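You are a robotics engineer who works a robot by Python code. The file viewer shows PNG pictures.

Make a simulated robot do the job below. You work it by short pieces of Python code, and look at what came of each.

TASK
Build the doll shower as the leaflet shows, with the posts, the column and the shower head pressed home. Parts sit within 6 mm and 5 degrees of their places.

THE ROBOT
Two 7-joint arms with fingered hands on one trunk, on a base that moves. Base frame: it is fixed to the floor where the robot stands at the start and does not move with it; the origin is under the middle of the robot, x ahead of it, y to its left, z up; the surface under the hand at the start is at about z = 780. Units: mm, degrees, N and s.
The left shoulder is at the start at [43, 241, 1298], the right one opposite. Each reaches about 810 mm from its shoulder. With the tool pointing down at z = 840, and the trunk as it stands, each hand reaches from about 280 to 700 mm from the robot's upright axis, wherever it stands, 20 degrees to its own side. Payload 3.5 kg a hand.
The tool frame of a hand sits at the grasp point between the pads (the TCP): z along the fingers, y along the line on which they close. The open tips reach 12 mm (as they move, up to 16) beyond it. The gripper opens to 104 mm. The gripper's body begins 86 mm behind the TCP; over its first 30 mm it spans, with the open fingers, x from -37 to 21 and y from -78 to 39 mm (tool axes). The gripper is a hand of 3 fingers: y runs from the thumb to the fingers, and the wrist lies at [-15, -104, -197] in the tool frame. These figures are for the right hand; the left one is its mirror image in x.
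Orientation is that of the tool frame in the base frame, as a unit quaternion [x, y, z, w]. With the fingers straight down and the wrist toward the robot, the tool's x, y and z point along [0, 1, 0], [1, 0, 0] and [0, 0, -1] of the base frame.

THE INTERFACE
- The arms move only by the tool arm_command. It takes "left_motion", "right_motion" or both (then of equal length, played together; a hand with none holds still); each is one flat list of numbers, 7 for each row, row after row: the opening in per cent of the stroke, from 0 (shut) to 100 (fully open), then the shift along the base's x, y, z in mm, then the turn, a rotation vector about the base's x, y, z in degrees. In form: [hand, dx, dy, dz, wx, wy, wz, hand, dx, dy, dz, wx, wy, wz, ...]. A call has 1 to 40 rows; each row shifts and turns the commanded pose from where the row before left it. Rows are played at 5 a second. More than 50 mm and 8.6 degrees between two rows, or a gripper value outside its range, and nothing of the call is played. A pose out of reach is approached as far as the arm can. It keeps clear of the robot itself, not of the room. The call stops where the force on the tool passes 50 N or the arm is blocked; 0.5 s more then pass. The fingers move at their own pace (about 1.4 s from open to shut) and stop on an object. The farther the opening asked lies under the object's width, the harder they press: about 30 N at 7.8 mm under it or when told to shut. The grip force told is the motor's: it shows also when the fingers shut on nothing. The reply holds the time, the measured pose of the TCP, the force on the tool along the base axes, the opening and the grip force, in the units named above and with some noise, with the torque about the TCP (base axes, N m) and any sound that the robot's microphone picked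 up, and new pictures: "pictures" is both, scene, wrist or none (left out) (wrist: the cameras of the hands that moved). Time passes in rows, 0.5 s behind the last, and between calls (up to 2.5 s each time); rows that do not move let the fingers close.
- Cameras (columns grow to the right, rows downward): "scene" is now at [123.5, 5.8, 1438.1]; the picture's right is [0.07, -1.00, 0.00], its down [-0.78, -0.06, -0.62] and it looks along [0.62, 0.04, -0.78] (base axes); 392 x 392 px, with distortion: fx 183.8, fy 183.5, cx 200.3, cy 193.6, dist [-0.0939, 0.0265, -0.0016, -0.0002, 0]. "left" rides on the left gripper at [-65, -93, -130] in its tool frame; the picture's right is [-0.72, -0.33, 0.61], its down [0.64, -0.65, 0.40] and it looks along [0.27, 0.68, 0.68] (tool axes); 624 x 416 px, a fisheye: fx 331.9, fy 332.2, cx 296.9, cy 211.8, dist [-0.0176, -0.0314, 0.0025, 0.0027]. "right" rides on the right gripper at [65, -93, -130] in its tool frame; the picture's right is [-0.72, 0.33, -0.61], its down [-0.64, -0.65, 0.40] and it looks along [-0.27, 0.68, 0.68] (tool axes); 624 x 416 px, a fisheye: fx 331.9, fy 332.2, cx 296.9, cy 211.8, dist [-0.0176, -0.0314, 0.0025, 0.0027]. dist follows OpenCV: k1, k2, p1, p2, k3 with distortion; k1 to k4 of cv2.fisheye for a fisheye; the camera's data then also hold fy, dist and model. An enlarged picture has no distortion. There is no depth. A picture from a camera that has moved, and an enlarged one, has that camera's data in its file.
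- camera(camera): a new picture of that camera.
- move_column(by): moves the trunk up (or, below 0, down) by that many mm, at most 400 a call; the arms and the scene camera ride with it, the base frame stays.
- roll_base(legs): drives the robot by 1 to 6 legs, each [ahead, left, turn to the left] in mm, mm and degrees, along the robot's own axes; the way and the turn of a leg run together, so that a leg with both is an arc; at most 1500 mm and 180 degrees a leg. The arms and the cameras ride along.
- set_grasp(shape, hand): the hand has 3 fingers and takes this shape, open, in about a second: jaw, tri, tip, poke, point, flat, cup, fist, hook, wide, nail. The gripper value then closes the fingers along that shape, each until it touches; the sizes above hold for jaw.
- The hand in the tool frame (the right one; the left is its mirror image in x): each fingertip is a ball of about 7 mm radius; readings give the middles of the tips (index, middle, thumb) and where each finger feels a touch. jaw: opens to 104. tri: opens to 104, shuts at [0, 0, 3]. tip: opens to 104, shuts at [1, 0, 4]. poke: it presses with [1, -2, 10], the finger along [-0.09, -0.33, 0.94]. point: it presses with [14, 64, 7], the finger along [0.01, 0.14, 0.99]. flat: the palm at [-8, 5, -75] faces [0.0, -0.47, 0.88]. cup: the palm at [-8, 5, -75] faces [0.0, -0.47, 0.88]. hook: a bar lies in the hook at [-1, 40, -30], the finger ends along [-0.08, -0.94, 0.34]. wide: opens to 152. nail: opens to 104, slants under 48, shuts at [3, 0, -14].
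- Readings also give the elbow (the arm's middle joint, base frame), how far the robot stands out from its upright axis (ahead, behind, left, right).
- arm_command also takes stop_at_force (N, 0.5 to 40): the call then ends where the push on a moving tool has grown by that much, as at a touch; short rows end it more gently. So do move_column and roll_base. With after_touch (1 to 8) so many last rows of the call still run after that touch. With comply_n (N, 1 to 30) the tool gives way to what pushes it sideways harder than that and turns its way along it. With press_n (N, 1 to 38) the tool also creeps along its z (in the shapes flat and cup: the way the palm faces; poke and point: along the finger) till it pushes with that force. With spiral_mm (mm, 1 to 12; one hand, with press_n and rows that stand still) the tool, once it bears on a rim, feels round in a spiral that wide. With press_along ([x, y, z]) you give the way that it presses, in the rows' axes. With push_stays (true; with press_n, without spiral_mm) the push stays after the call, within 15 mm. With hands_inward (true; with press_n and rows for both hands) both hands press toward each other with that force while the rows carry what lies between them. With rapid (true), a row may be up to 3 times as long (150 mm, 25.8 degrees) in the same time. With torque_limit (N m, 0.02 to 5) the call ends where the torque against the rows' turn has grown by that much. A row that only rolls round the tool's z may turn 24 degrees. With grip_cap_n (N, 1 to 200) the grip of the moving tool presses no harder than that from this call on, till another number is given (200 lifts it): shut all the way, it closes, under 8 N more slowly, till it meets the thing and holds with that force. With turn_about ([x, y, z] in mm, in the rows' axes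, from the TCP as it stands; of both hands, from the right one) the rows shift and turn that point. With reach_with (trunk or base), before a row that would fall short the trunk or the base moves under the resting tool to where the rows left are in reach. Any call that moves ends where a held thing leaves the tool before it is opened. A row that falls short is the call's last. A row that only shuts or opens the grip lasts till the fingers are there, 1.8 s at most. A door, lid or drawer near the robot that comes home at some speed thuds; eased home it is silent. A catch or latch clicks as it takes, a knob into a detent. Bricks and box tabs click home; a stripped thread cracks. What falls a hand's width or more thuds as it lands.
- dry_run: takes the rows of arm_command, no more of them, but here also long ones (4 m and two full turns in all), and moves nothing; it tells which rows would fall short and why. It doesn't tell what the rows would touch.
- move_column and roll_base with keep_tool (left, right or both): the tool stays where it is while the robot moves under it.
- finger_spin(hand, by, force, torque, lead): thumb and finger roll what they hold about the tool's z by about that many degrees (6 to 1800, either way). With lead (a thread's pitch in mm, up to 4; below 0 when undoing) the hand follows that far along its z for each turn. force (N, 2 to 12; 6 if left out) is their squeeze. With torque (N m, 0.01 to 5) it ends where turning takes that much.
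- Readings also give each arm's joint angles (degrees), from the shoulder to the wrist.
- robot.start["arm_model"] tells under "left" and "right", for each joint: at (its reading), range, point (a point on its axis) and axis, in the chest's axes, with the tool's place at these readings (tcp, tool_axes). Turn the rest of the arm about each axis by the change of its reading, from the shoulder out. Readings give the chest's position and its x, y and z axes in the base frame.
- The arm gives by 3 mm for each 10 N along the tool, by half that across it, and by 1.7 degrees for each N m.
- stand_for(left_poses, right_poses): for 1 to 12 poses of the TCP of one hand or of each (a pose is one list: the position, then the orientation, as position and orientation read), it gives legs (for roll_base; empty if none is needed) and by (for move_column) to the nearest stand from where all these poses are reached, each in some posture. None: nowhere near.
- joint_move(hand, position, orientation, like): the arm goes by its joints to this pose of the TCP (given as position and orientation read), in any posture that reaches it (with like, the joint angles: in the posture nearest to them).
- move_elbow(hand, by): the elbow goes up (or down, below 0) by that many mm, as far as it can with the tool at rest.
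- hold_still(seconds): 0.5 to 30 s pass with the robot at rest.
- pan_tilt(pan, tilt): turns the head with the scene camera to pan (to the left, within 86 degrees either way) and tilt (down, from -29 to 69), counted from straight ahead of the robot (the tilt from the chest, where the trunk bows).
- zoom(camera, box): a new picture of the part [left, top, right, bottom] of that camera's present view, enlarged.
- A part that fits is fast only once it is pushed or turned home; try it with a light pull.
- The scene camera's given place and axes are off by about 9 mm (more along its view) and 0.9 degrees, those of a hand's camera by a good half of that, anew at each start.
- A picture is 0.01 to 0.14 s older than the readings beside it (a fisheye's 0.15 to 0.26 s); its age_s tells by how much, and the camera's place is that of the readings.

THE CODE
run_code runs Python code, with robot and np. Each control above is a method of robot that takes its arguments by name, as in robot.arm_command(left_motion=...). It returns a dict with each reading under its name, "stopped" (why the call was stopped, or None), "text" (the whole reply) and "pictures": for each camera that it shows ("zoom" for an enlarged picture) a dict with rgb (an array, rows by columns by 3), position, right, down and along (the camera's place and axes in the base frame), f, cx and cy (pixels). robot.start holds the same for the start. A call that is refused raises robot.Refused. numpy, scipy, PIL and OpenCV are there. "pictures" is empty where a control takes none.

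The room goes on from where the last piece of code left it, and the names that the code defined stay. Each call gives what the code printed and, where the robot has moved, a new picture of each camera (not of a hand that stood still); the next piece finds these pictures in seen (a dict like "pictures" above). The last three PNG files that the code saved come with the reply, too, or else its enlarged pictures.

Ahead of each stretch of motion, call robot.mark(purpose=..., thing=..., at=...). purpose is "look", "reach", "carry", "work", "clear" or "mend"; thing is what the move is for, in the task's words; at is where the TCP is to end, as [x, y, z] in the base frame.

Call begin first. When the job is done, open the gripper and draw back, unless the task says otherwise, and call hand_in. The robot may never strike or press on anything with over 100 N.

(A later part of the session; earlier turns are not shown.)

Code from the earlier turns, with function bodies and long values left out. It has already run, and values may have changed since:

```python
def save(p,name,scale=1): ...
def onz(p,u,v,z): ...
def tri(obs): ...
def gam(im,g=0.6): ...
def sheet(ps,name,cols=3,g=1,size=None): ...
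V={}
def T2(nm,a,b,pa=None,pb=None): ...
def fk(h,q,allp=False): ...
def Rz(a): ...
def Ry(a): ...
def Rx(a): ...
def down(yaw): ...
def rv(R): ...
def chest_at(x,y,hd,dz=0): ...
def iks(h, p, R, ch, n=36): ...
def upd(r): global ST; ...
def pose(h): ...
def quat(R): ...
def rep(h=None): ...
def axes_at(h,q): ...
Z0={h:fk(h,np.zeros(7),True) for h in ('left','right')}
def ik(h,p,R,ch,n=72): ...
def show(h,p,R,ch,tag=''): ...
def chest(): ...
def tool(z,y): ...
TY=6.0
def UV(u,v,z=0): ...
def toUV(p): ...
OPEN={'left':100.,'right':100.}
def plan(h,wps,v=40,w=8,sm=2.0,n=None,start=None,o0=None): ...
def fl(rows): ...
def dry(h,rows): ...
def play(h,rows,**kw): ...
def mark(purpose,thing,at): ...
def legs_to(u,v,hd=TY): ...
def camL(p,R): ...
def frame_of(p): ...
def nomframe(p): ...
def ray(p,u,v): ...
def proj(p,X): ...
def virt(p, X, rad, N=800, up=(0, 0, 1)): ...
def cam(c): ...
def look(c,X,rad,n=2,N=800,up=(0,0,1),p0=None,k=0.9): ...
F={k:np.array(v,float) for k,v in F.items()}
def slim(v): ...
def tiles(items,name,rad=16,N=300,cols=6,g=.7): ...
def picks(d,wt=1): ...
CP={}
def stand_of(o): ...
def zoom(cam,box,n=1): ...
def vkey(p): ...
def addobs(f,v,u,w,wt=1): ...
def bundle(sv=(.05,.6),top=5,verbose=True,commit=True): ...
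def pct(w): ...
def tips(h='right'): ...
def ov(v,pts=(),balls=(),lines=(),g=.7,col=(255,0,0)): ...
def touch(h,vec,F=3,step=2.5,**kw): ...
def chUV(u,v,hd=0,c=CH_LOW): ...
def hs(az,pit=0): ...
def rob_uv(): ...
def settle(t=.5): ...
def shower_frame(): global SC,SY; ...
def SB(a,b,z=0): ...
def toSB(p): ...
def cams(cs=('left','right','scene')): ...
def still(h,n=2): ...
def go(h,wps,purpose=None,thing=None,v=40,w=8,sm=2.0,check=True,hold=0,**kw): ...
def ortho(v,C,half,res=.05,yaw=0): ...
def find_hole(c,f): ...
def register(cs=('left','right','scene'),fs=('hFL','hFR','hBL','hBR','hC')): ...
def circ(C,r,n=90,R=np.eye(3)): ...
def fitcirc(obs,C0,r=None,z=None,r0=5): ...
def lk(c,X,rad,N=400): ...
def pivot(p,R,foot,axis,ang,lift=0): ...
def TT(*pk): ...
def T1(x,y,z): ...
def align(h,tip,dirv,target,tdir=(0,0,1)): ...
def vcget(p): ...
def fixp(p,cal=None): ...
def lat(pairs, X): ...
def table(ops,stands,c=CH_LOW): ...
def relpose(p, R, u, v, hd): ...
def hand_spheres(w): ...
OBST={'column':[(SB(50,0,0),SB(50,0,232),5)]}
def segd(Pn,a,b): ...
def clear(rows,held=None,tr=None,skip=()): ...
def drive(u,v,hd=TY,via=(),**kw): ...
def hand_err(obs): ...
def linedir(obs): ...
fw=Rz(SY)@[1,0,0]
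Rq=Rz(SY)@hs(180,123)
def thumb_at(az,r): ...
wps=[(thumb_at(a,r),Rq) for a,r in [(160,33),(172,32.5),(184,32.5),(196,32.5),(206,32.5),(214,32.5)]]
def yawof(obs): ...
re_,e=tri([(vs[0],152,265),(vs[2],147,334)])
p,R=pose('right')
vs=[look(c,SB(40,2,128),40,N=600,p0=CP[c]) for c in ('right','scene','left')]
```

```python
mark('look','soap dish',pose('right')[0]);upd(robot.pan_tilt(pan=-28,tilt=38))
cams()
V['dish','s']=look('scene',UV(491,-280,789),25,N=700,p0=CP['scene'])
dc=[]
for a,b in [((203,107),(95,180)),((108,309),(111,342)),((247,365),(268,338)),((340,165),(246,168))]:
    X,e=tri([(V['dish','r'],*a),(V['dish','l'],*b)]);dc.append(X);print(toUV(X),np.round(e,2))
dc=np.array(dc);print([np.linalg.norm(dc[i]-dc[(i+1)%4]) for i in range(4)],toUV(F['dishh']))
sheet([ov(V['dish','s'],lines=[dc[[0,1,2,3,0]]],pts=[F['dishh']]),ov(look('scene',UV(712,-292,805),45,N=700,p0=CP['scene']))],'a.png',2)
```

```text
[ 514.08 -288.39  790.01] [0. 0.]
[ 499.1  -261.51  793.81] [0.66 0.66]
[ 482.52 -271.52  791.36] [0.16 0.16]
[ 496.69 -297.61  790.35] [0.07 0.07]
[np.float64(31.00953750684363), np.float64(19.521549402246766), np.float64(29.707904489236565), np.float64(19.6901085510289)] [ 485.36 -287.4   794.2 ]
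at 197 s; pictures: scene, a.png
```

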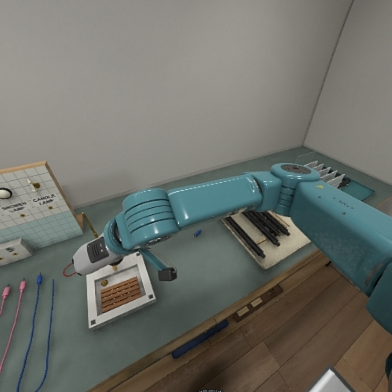

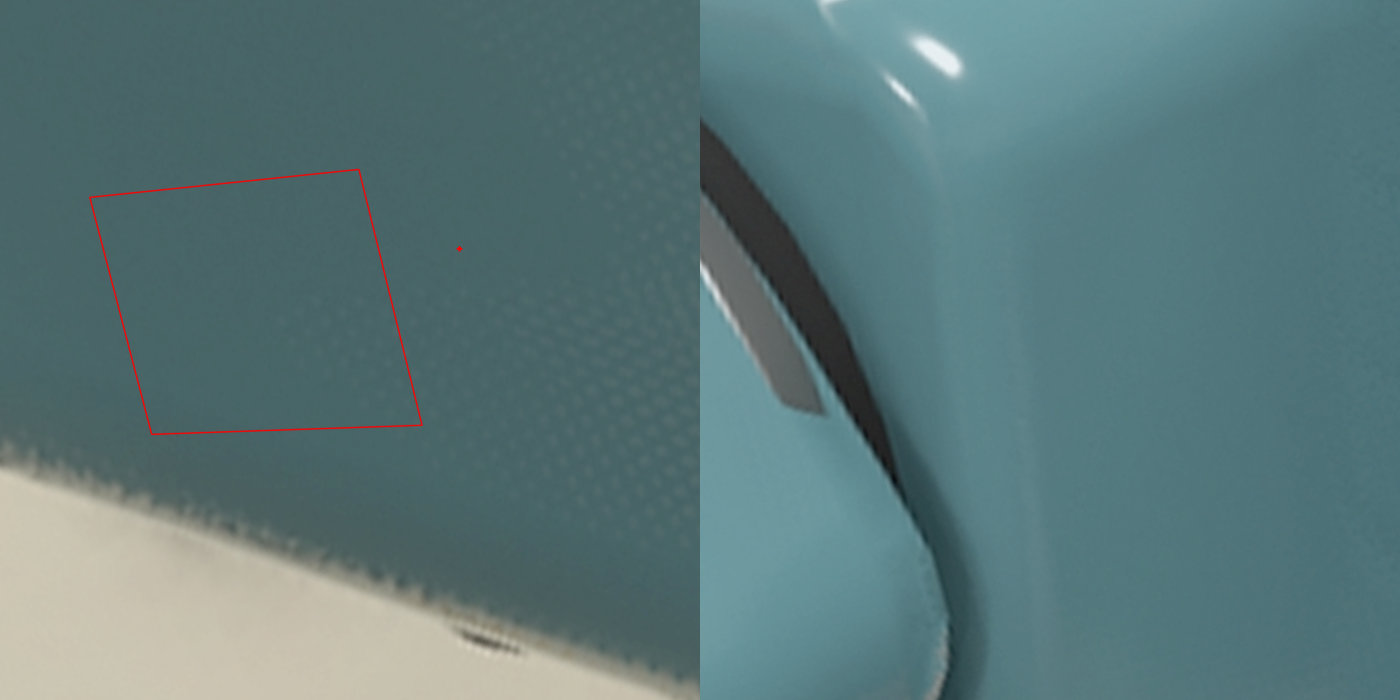

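```python
OBST['column']=[(SB(50,0,0),SB(50,3,232),5),(SB(39,28,127),SB(39,-24,127),6)]
dcen=dc.mean(0)+UV(-1.5,-1,0);dcen[2]=790.7
daz=np.degrees(np.arctan2(*((dc[0]+dc[3]-dc[1]-dc[2])[[1,0]])));print(daz-TY)   # direction of tool y
td=28
Rg=hs(daz+90,90+td)
G=dcen+[0,0,1.2]-Rg[:,2]*3.3
p,R=pose('right')
wps=[(UV(540,200,950),hs(SY+150,121)),(G+[0,0,105]+UV(10,25,0),Rg,pct(42)),(G+[0,0,42],Rg,None,22)]
rows=plan('right',wps,v=45,w=8.4);print(len(rows),clear(rows))
go('right',wps,'reach','soap dish',v=45,w=8.4,hold=3);rep('right')
cams()
vs=[look(c,dcen+[0,0,8],35,N=700,p0=CP[c]) for c in ('right','scene')]
sheet([ov(v,lines=[dc[[0,1,2,3,0]]],pts=[F['dishh']],balls=[(t,7) for t in tips()]) for v in vs],'a.png',2)
vm=[look(c,SB(40,2,128),40,N=600,p0=CP[c]) for c in ('scene','left')]
sheet([ov(v,lines=[[SB(39,28.5,127),SB(39,-23.5,127)]]) for v in vm],'b.png',2)
```

```text
-61.17931148872037
24 {'column': (36.7, 0), 'rack': (135.4, 23), 'z>810': (13.3, 23)}
right hand would fall short: row 6, 7, 8, 9, 10, 11 (row 6: joint 4 at its end (1 is at the shoulder); short by 20.0 mm and 5.0 degrees; another posture of the arm reaches the last pose; with reach_with the robot looks for a place from which the rows are in reach)
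right fingertips at the last pose, as now bent (base frame): [[535.0, -244.0, 832.0], [535.0, -216.0, 882.0], [513.0, -210.0, 833.0]]
Traceback (most recent call last):
  File "code89", line 11, in <module>
    go('right',wps,'reach','soap dish',v=45,w=8.4,hold=3);rep('right')
    ~~^^^^^^^^^^^^^^^^^^^^^^^^^^^^^^^^^^^^^^^^^^^^^^^^^^^
  File "code40", line 14, in go
    if 'would fall short' in t: print(t);raise RuntimeError('falls short')
                                         ^^^^^^^^^^^^^^^^^^^^^^^^^^^^^^^^^
RuntimeError: falls short
at 197 s; pictures: scene
```

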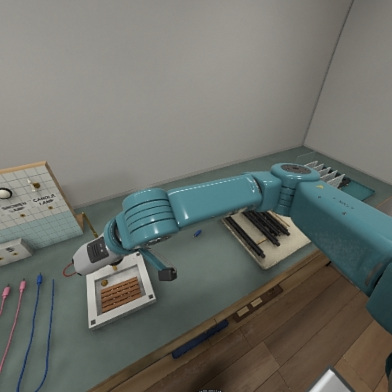

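```python
def dists(h='right'):
    c,Rc=chest();S=c+Rc@Z0[h][2][1];return np.round([np.linalg.norm(p+R@[-15 if h=='right' else 15,-104,-197]-S) for p,R in plan.tr])
wps=[(UV(590,230,925),hs(SY+165,115)),(UV(640,20,890),hs(SY+105,108)),(G+[0,0,90]+UV(25,35,0),Rg,pct(42)),(G+[0,0,42],Rg,None,22)]
rows=plan('right',wps,v=45,w=8.4);print(len(rows),clear(rows),dists())
go('right',wps,'reach','soap dish',v=45,w=8.4,hold=3);rep('right')
cams()
vs=[look(c,dcen+[0,0,8],35,N=700,p0=CP[c]) for c in ('right','scene')]
sheet([ov(v,lines=[dc[[0,1,2,3,0]]],pts=[F['dishh']],balls=[(t,7) for t in tips()]) for v in vs],'a.png',2)
vm=[look(c,SB(40,2,128),40,N=600,p0=CP[c]) for c in ('scene','left')]
sheet([ov(v,lines=[[SB(39,28.5,127),SB(39,-23.5,127)]]) for v in vm],'b.png',2)
```

```text
25 {'column': (27.8, 1), 'rack': (135.4, 24), 'z>810': (13.3, 24)} [341. 332. 323. 318. 315. 314. 315. 319. 325. 334. 344. 348. 346. 346. 348. 353. 361. 372. 385. 402. 415. 421. 424. 427. 429.]
right [ 525.3 -227.8  837.4] z [-0.38 -0.27 -0.88] y [ 0.57 -0.82  0.  ] w 38.6 gf 0.1 F [-0.4, 0.2, 0.1] M [0.02, -0.01, 0.04] q [66.8, 79.1, -76.1, 96.3, 40.2, -91.3, 76.1] el [275.5, -177.1, 1106.8]
base [66.0, 335.8, 5.8] chest [128.9, 341.9, 1152.3] stopped None
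left_mean force: [-0.12, -0.04, 0.35]
right_mean force: [0.14, 0.25, -0.23]
right_fingertips: [[0.7, 26.2, 3.8], [-8.6, -3.8, -46.9], [0.5, -27.6, 3.2]]
right joints allow a turn about the tool's z of: [90.0, -130.0]
at 203 s; pictures: scene, right, a.png, b.png
```

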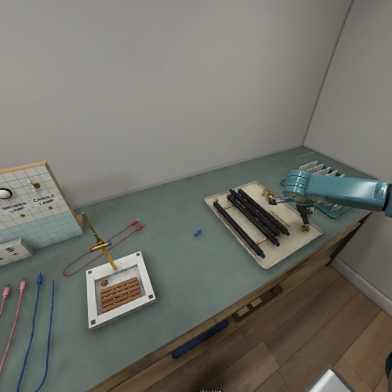

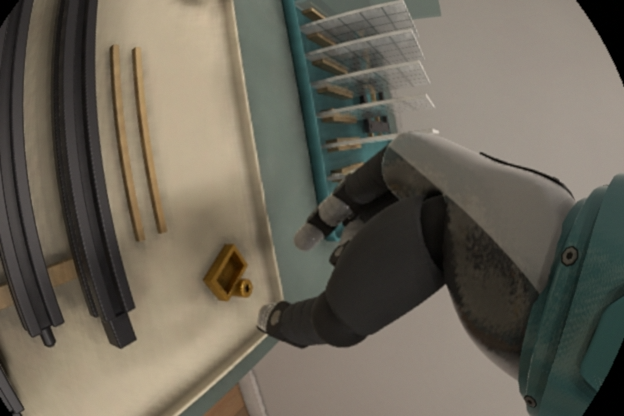

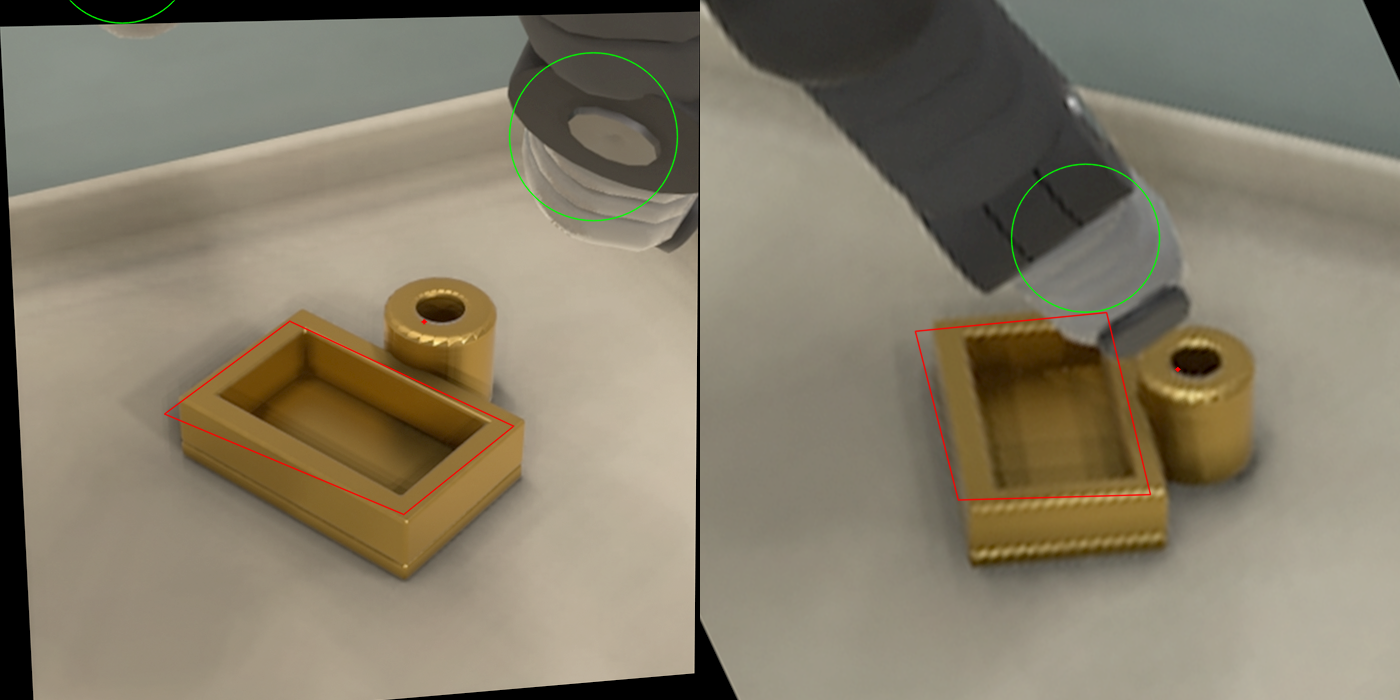

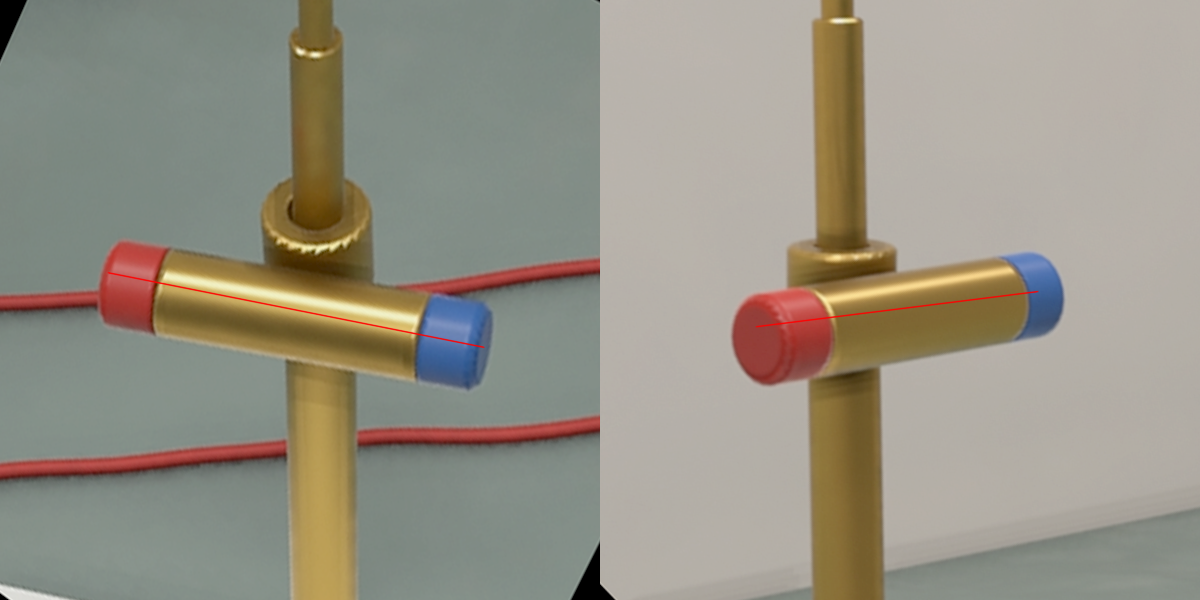

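```python
print('mixer',yawof([(vm[0],(162.5,292.5),(422,337)),(vm[1],(205,334.5),(415,297.5))]))
cr=np.array([onz(vs[0],*a,790.8) for a in [(181,396),(406,518),(525,421),(303,310)]]);print([toUV(x) for x in cr],[round(np.linalg.norm(cr[i]-cr[(i+1)%4]),1) for i in range(4)])
cs_=np.array([onz(vs[1],*a,790.8) for a in [(234,318),(270,503),(468,492)]]);print([toUV(x) for x in cs_])
print(tri([(vs[0],440,308),(vs[1],496,361)]),toUV(onz(vs[1],496,361,794.6)),toUV(onz(vs[0],440,308,794.6)))
dcen=cr.mean(0);daz=np.degrees(np.arctan2(*((cr[0]+cr[3]-cr[1]-cr[2])[[1,0]])));print(toUV(dcen),daz-TY)
Rg=hs(daz+90,90+td)
G=dcen+[0,0,1.0]-Rg[:,2]*4.5
go('right',[(G+[0,0,14],Rg,pct(38))],'reach','soap dish',v=14,sm=1)
touch('right',G-[0,0,3]-pose('right')[0],F=2.5,step=2);rep('right');print(Rg.T@(pose('right')[0]-G))
cams()
vs=[look(c,dcen+[0,0,2],30,N=700,p0=CP[c]) for c in ('right','scene')]
sheet([ov(v,lines=[cr[[0,1,2,3,0]]]) for v in vs],'a.png',2)
```

```text
mixer (np.float64(0.16859204169622644), np.float64(-1.9869359439036358))
[array([ 511.84, -289.48,  790.8 ]), array([ 497.75, -263.81,  790.8 ]), array([ 480.77, -272.29,  790.8 ]), array([ 494.82, -298.29,  790.8 ])] [np.float64(29.3), np.float64(19.0), np.float64(29.5), np.float64(19.2)]
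[array([ 512.65, -290.1 ,  790.8 ]), array([ 499.03, -264.64,  790.8 ]), array([ 481.17, -273.05,  790.8 ])]
(array([ 510.89, -235.49,  795.45]), [0.14528471722884717, 0.1452847172287455]) [ 483.85 -288.77  794.6 ] [ 483.04 -288.38  794.6 ]
[ 496.3  -280.97  790.8 ] -61.43008921781943
STOPPED: stopped in row 8 (right hand): the force on the tool changed by as much as was asked; the commanded pose now lies on the row's line, as far along as the tool got
right [ 524.1 -227.1  796.9] z [-0.38 -0.27 -0.88] y [ 0.57 -0.82  0.  ] w 36.6 gf 0.1 F [0.6, -0.2, 0.8] M [-0.01, 0.01, -0.02] q [62.8, 76.2, -77.5, 92.5, 38.3, -87.0, 79.4] el [285.6, -170.2, 1092.6]
base [66.0, 335.8, 5.8] chest [128.9, 341.9, 1152.3] stopped stopped in row 8 (right hand): the force on the tool changed by as much as was asked; the commanded pose now lies on the row's line, as far along as the tool got
right_fingertips: [[0.0, 26.2, 4.0], [-8.6, -3.8, -46.9], [-0.6, -26.8, 3.0]]
right_touch: [[3.2, 28.0, 13.0], -, [2.4, -31.2, 12.3]]
right joints allow a turn about the tool's z of: [80.0, -120.0]
stopped in row 8 (right hand): the force on the tool changed by as much as was asked; the commanded pose now lies on the row's line, as far along as the tool got
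[-1.33  0.28 -0.57]
at 206 s; pictures: scene, right, a.png
```

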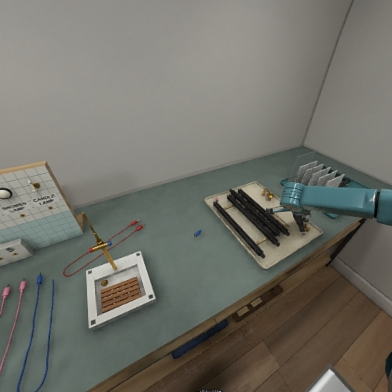

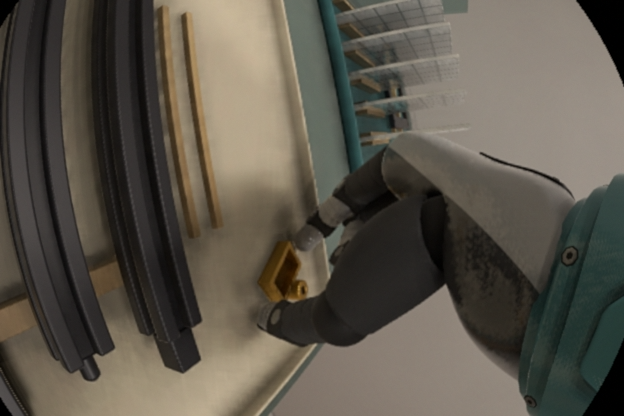

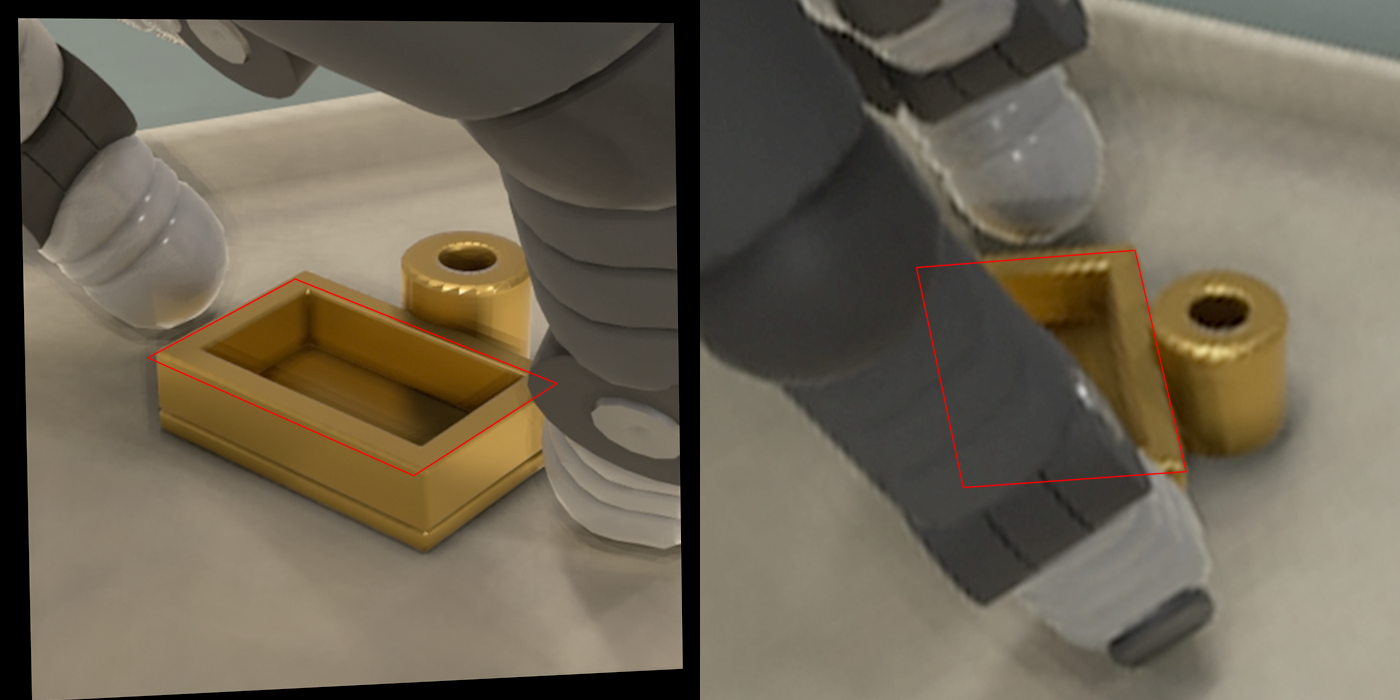

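```python
mark('reach','soap dish',pose('right')[0])
play('right',still('right',2)+[[0,0,0,0,0,0,0]]*3,press_n=2.5,press_along=[0,0,-1],grip_cap_n=3);rep('right')
p,R=pose('right');mark('carry','soap dish',p+[0,0,8])
play('right',[[0,0,0,2,0,0,0],[0,0,0,4,0,0,0],[0,0,0,3,0,0,0]]+still('right',3));rep('right')
cams(('right',));p,R=pose('right');v1=look('right',p+R@[0,0,7],22,N=600,p0=CP['right'])
settle(2.5);rep('right')
cams();v2=look('right',p+R@[0,0,7],22,N=600,p0=CP['right']);v3=look('scene',p+R@[0,0,7],30,N=600,p0=CP['scene'])
sheet([ov(v) for v in (v1,v2,v3)],'b.png',3)
```

```text
right [ 524.5 -227.5  797. ] z [-0.38 -0.27 -0.88] y [ 0.57 -0.82  0.  ] w 23.0 gf 2.9 F [1.3, 0.4, 3.8] M [0.0, -0.05, -0.01] q [62.7, 76.1, -77.5, 92.4, 38.1, -87.0, 79.4] el [287.2, -172.1, 1093.1]
base [66.0, 335.8, 5.8] chest [128.8, 342.0, 1152.3] stopped None
left_mean force: [-0.21, 0.2, 0.03]
right_mean force: [0.19, -0.49, 2.46]
right_fingertips: [[-0.7, 19.5, 3.6], [-8.5, -3.2, -49.8], [-2.0, -22.0, 2.4]]
right_touch: [[1.1, 16.0, 8.4], -, [0.9, -17.3, 5.9]]
right joints allow a turn about the tool's z of: [80.0, -120.0]
STOPPED: stopped in row 6 (right hand): the held thing left the tool; the commanded pose is now the measured one
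right [ 524.8 -226.9  804.8] z [-0.38 -0.26 -0.89] y [ 0.57 -0.82 -0.  ] w 4.1 gf 0.1 F [0.1, 0.3, 0.0] M [0.0, 0.02, 0.01] q [63.3, 76.8, -76.9, 93.4, 38.6, -88.0, 78.7] el [284.1, -171.5, 1098.0]
base [66.0, 335.8, 5.8] chest [128.9, 341.9, 1152.3] stopped stopped in row 6 (right hand): the held thing left the tool; the commanded pose is now the measured one
left_mean force: [-0.02, 0.04, -0.52]
right_mean force: [-0.4, -0.37, 0.02]
right_fingertips: [[0.8, 8.6, 5.6], [-8.5, -3.8, -47.5], [0.2, -12.9, 2.6]]
right joints allow a turn about the tool's z of: [90.0, -130.0]
stopped in row 6 (right hand): the held thing left the tool; the commanded pose is now the measured one
right [ 524.8 -226.9  804.7] z [-0.38 -0.26 -0.89] y [ 0.57 -0.82 -0.  ] w 0.1 gf 3.4 F [0.8, -0.1, -0.8] M [-0.01, 0.0, 0.0] q [63.3, 76.8, -76.9, 93.4, 38.6, -88.0, 78.7] el [282.9, -172.4, 1092.3]
base [66.0, 335.8, 5.8] chest [128.9, 341.9, 1152.3] stopped None
left_mean force: [0.09, -0.01, 0.19]
right_mean force: [0.0, -0.24, -0.02]
right_fingertips: [[2.4, 4.1, 3.8], [-9.1, -3.8, -52.3], [0.2, -6.4, 2.7]]
at 212 s; pictures: scene, right, b.png
```

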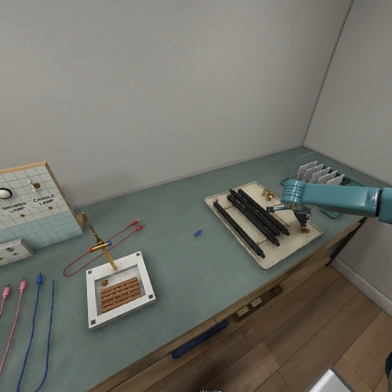

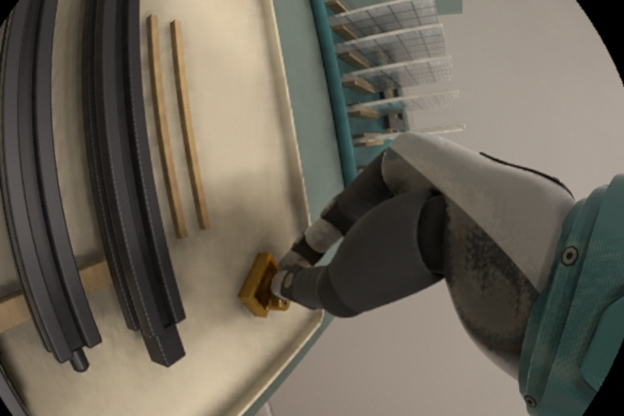

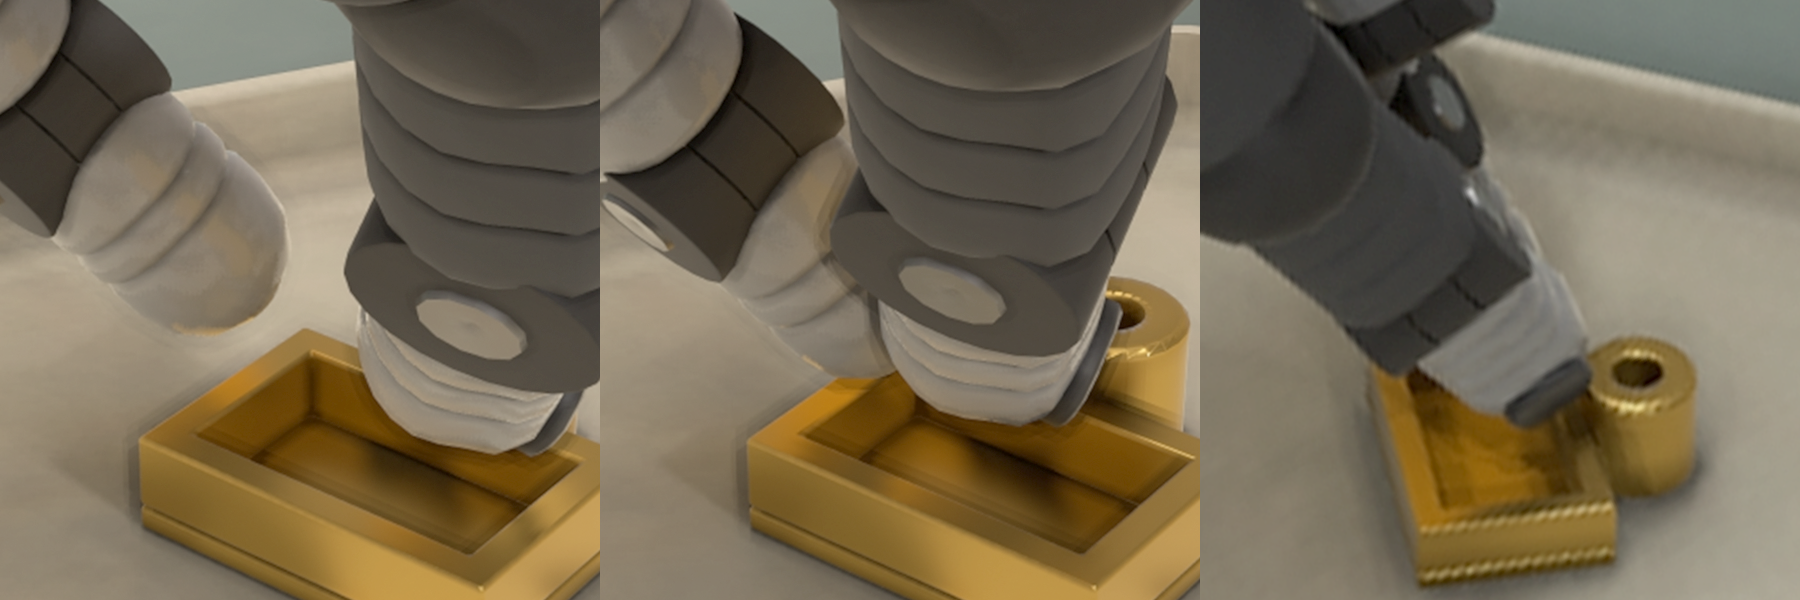

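```python
p,R=pose('right')
go('right',[(p+[0,0,32],R,pct(30))],'mend','soap dish',v=18,sm=1)
upd(robot.set_grasp(shape='nail',hand='right'));OPEN['right']=100
td=30;Rg=hs(daz+90,90+td)
G=dcen.copy();G[2]=782.9+4.5;G=G-Rg@[2.3,-1,-10.5]
go('right',[(G+[0,0,42],Rg,pct(40),10),(G+[0,0,24],Rg,pct(37),10)],'mend','soap dish',v=18,sm=1,hold=4);rep('right')
cams()
vs=[look(c,dcen+[0,0,10],42,N=700,p0=CP[c]) for c in ('right','scene')]
sheet([ov(v,lines=[cr[[0,1,2,3,0]]],balls=[(t,7) for t in tips()]) for v in vs],'a.png',2)
```

```text
right [ 518.5 -233.8  802.6] z [-0.41 -0.28 -0.87] y [ 0.57 -0.82  0.  ] w 37.2 gf 0.1 F [-0.4, 0.7, 0.3] M [0.04, -0.02, 0.0] q [62.1, 76.8, -76.3, 92.8, 37.8, -88.8, 77.6] el [283.4, -171.4, 1093.6]
base [66.0, 335.8, 5.8] chest [128.9, 341.9, 1152.3] stopped None
left_mean force: [-0.2, -0.04, -0.21]
right_mean force: [0.3, 0.22, 0.01]
right_fingertips: [[0.8, 24.3, -14.9], [-9.2, -4.2, -47.4], [1.7, -27.4, -15.5]]
right joints allow a turn about the tool's z of: [80.0, -120.0]
at 217 s; pictures: scene, right, a.png
```

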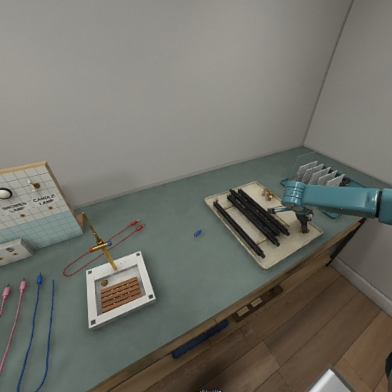

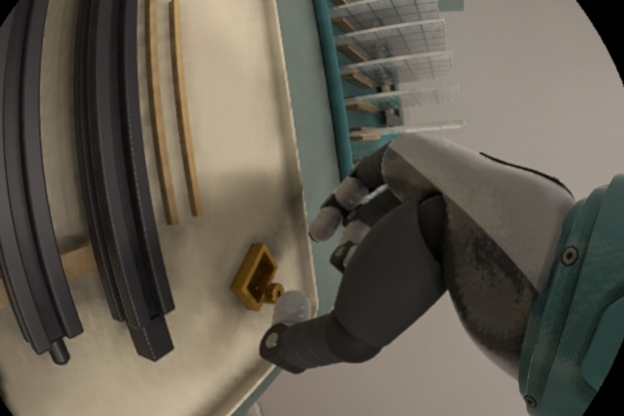

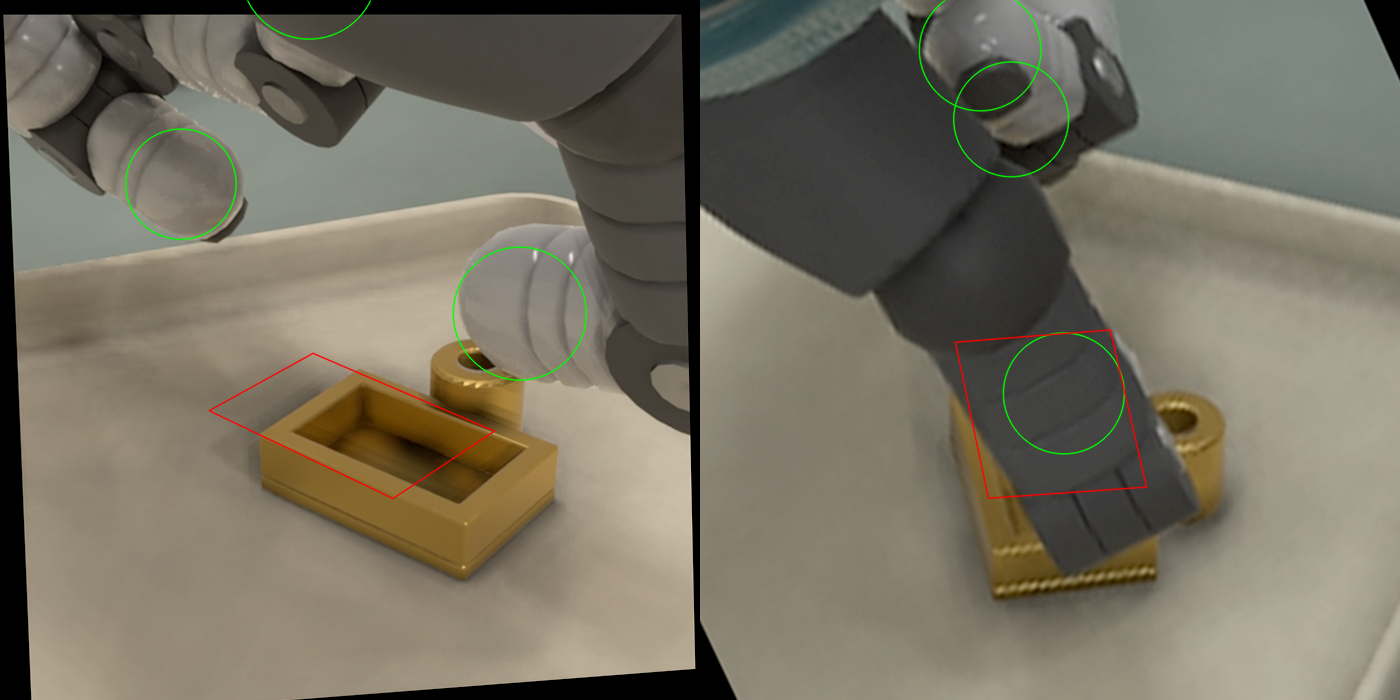

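```python
print(cr if 'cr' in globals() else None, dcen, daz)
print(pose('right'))
```

```text
[[ 539.29 -234.39  790.8 ]
 [ 522.6  -210.34  790.8 ]
 [ 506.6  -220.55  790.8 ]
 [ 523.29 -244.93  790.8 ]] [ 522.95 -227.55  790.8 ] -55.43008921781943
(array([ 518.5, -233.8,  802.6]), array([[ 0.72,  0.57, -0.41],
       [ 0.49, -0.82, -0.28],
       [-0.5 ,  0.  , -0.87]]))
at 217 s; pictures: none, as the robot has not moved
```

```python
cams(('right','scene'))
c2=np.array([onz(vs[0],*q,790.8) for q in [(260,437),(467,523),(558,446),(360,371)]])
print(c2,c2.mean(0),[np.linalg.norm(c2[i]-c2[(i+1)%4]) for i in range(4)])
dc2=c2.mean(0)
v2=[look(c,dc2+[0,0,5],36,N=800,p0=CP[c]) for c in ('right','scene')]
sheet([ov(v,pts=c2) for v in v2],'a.png',2)
rep('right')
```

```text
[[ 534.42 -226.71  790.8 ]
 [ 516.04 -203.64  790.8 ]
 [ 500.38 -215.31  790.8 ]
 [ 518.47 -238.67  790.8 ]] [ 517.33 -221.08  790.8 ] [np.float64(29.494998553382953), np.float64(19.532019450674365), np.float64(29.54069129731556), np.float64(19.933266185731966)]
right [ 518.5 -233.8  802.6] z [-0.41 -0.28 -0.87] y [ 0.57 -0.82  0.  ] w 37.2 gf 0.1 F [-0.4, 0.7, 0.3] M [0.04, -0.02, 0.0] q [62.1, 76.8, -76.3, 92.8, 37.8, -88.8, 77.6] el [283.4, -171.4, 1093.6]
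base [66.0, 335.8, 5.8] chest [128.9, 341.9, 1152.3] stopped None
left_mean force: [-0.2, -0.04, -0.21]
right_mean force: [0.3, 0.22, 0.01]
right_fingertips: [[0.8, 24.3, -14.9], [-9.2, -4.2, -47.4], [1.7, -27.4, -15.5]]
right joints allow a turn about the tool's z of: [80.0, -120.0]
at 217 s; pictures: a.png
```

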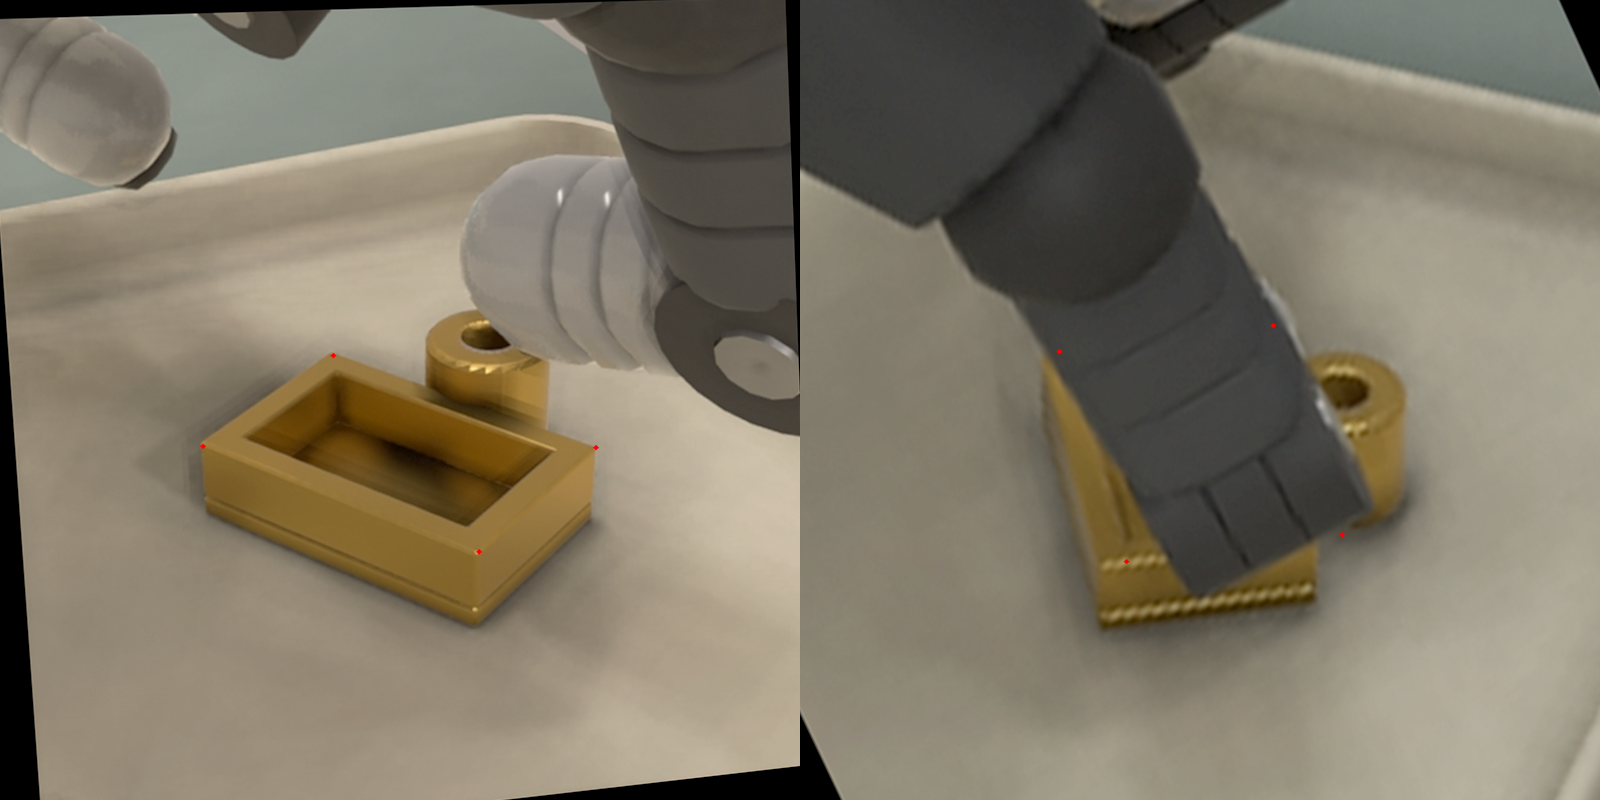

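```python
daz=-52.5;Rg=hs(daz+90,120)
dcen=dc2.copy();G=np.r_[dcen[:2],787.4]-Rg@[2.3,-1.3,-10.5];print(G)
go('right',[(G+[0,0,15],Rg,pct(40.5),15),(G+[0,0,7],Rg,pct(40.5),8)],'reach','soap dish',hold=3,sm=1.5)
cams(('right','scene'))
v2=[look(c,dcen+[0,0,3],40,N=800,p0=CP[c]) for c in ('right','scene')]
sheet([ov(v,pts=c2,balls=[(t,7) for t in tips()[[0,2]]]) for v in v2],'a.png',2)
rep('right')
```

```text
[ 512.37 -226.52  779.46]
right [ 511.6 -227.9  787.2] z [-0.4  -0.3  -0.86] y [ 0.61 -0.79 -0.  ] w 40.3 gf 0.1 F [-0.7, -0.1, 0.0] M [0.02, 0.04, -0.03] q [59.9, 77.0, -77.3, 94.7, 36.2, -86.5, 78.8] el [274.2, -173.5, 1090.1]
base [66.0, 335.8, 5.8] chest [128.9, 341.9, 1152.3] stopped None
left_mean force: [-0.07, 0.16, 0.02]
right_mean force: [-0.17, 0.06, -0.05]
right_fingertips: [[1.6, 27.1, -14.0], [-9.2, -4.2, -47.4], [1.2, -27.4, -14.6]]
right joints allow a turn about the tool's z of: [90.0, -130.0]
at 219 s; pictures: scene, right, a.png
```

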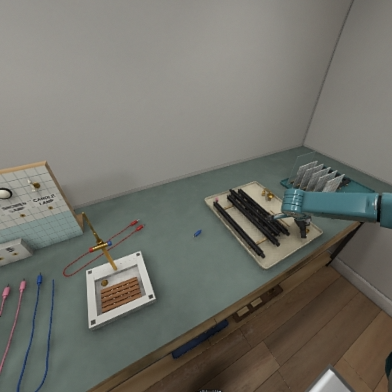

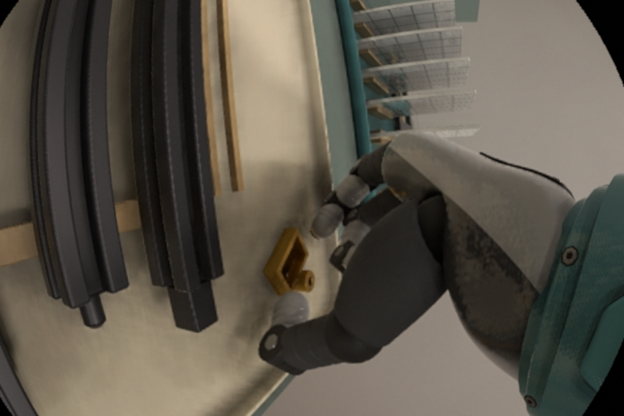

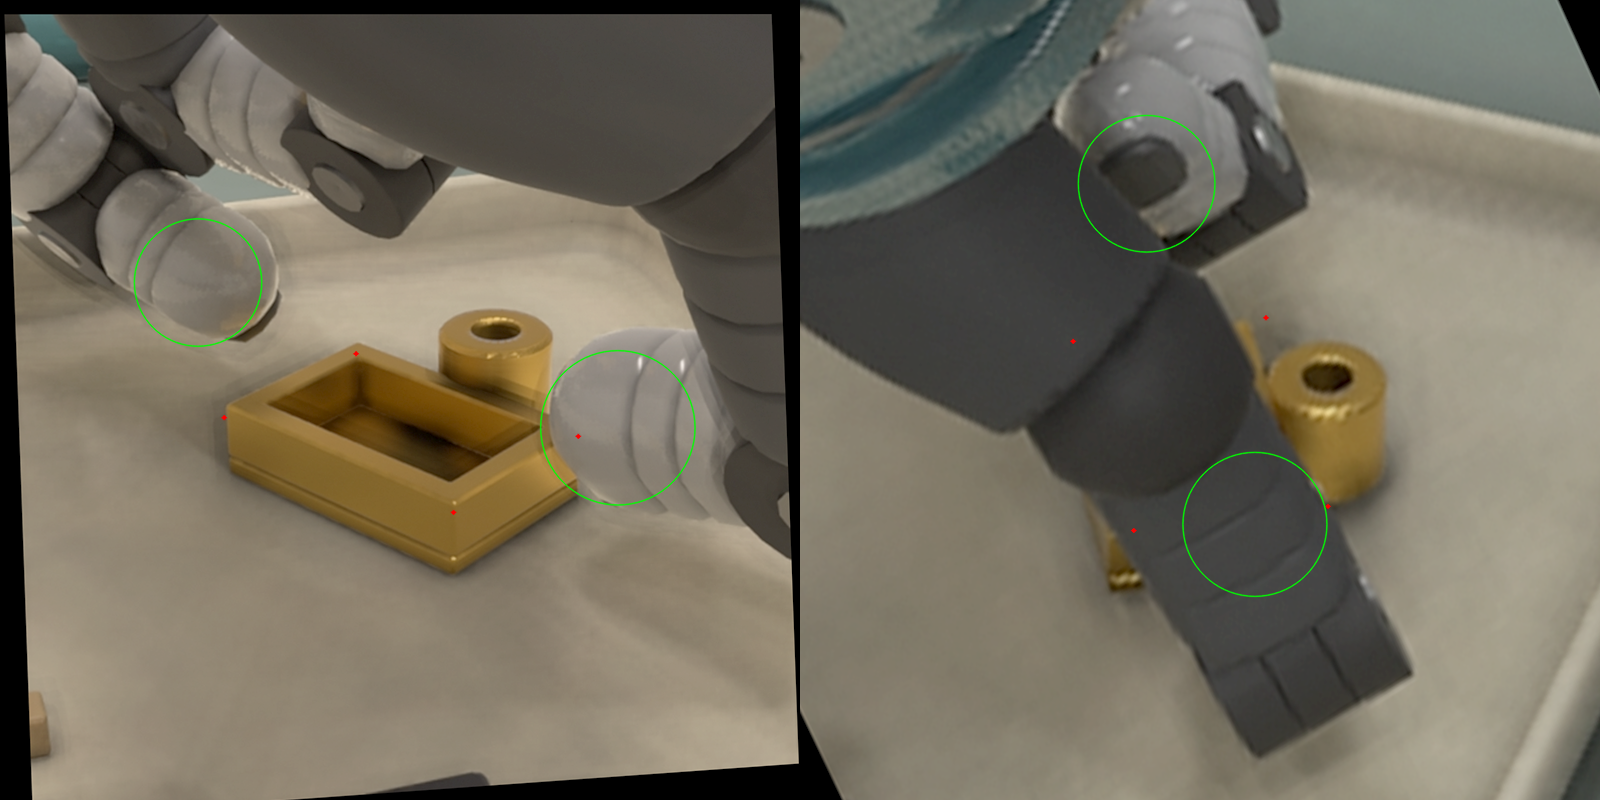

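```python
c3=np.array([onz(v2[0],*q,790.8) for q in [(228,409),(454,503),(357,344)]])
dc3=(c3[1]+c3[2])/2;print(dc3,dcen)
G=np.r_[(dc3[:2]+dcen[:2])/2,787.4]-Rg@[2.0,-0.6,-10.5];p,R=pose('right');print(G,p)
mark('reach','soap dish',G+[0,0,1.5])
d=G-p
rows=[[OPEN['right'],d[0]/2,d[1]/2,-1.5,0,0,0]]*2+[[OPEN['right'],0,0,-1.5,0,0,0]]*4
r=play('right',rows,stop_at_force=2.5)
rep('right')
cams(('right',))
v3=[look('right',dcen+[0,0,0],36,N=800,p0=CP['right'])]
sheet([ov(v,pts=c2,balls=[(t,7) for t in tips()[[0,2]]]) for v in v3],'a.png',1)
```

```text
[ 516.73 -223.08  790.8 ] [ 517.33 -221.08  790.8 ]
[ 511.85 -226.81  779.31] [ 511.6 -227.9  787.2]
STOPPED: stopped in row 6 (right hand): the force on the tool changed by as much as was asked; the commanded pose now lies on the row's line, as far along as the tool got
right [ 512.4 -226.4  780.2] z [-0.4  -0.31 -0.86] y [ 0.61 -0.79 -0.  ] w 40.3 gf 0.0 F [0.2, 0.7, 1.8] M [-0.02, 0.0, -0.01] q [59.3, 76.3, -77.5, 94.0, 35.8, -86.0, 79.4] el [278.9, -171.4, 1087.9]
base [66.0, 335.8, 5.8] chest [128.8, 342.0, 1152.3] stopped stopped in row 6 (right hand): the force on the tool changed by as much as was asked; the commanded pose now lies on the row's line, as far along as the tool got
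right_fingertips: [[1.6, 27.1, -14.0], [-9.2, -4.2, -47.4], [1.2, -27.4, -14.6]]
right_touch: [[5.4, 23.6, -5.3], -, -]
right joints allow a turn about the tool's z of: [90.0, -130.0]
stopped in row 6 (right hand): the force on the tool changed by as much as was asked; the commanded pose now lies on the row's line, as far along as the tool got
at 220 s; pictures: scene, right, a.png
```

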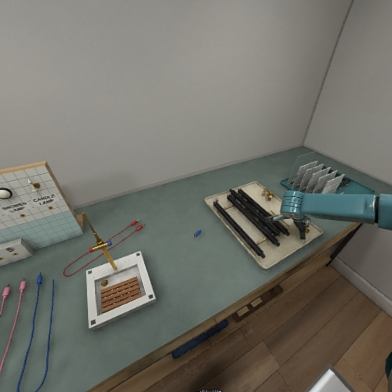

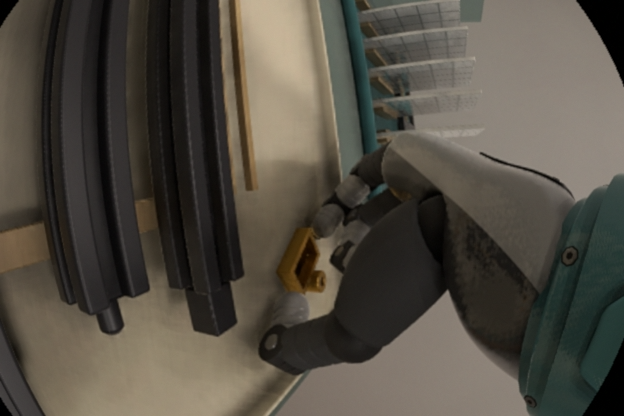

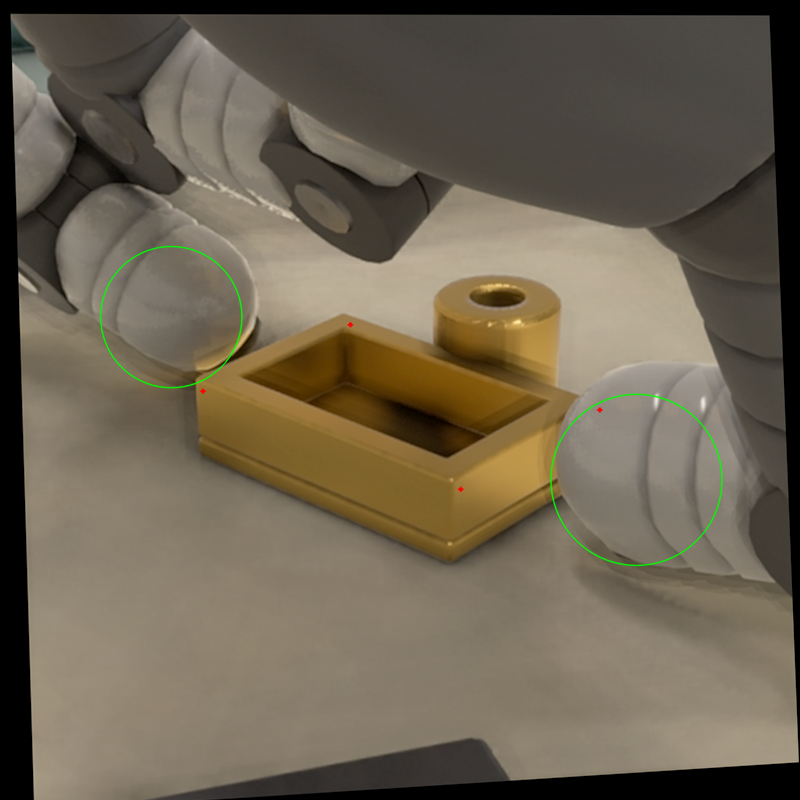

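```python
mark('reach','soap dish',pose('right')[0])
r=play('right',[[0,0,0,0,0,0,0]]*2,press_n=3,press_along=[0,0,-1],grip_cap_n=5)
rep('right')
cams(('right',))
v3=[look('right',dcen+[0,0,0],36,N=800,p0=CP['right'])]
sheet([ov(v,pts=c2,balls=[(t,7) for t in tips()[[0,2]]]) for v in v3],'a.png',1)
```

```text
right [ 512.3 -226.2  780.6] z [-0.4  -0.3  -0.87] y [ 0.61 -0.79 -0.  ] w 24.9 gf 4.6 F [-0.1, 0.1, 4.4] M [0.03, -0.08, 0.01] q [59.3, 76.3, -77.4, 94.0, 35.8, -86.1, 79.4] el [278.9, -171.4, 1087.9]
base [66.0, 335.8, 5.8] chest [128.7, 342.1, 1152.3] stopped None
left_mean force: [-0.09, 0.36, 0.34]
right_mean force: [-1.19, 0.07, 4.11]
right_fingertips: [[3.0, 18.7, -14.3], [-8.3, -3.2, -55.7], [1.6, -22.5, -14.9]]
right_touch: [[3.4, 13.9, -10.5], -, [0.6, -15.8, -12.0]]
right joints allow a turn about the tool's z of: [90.0, -130.0]
at 222 s; pictures: scene, right, a.png
```

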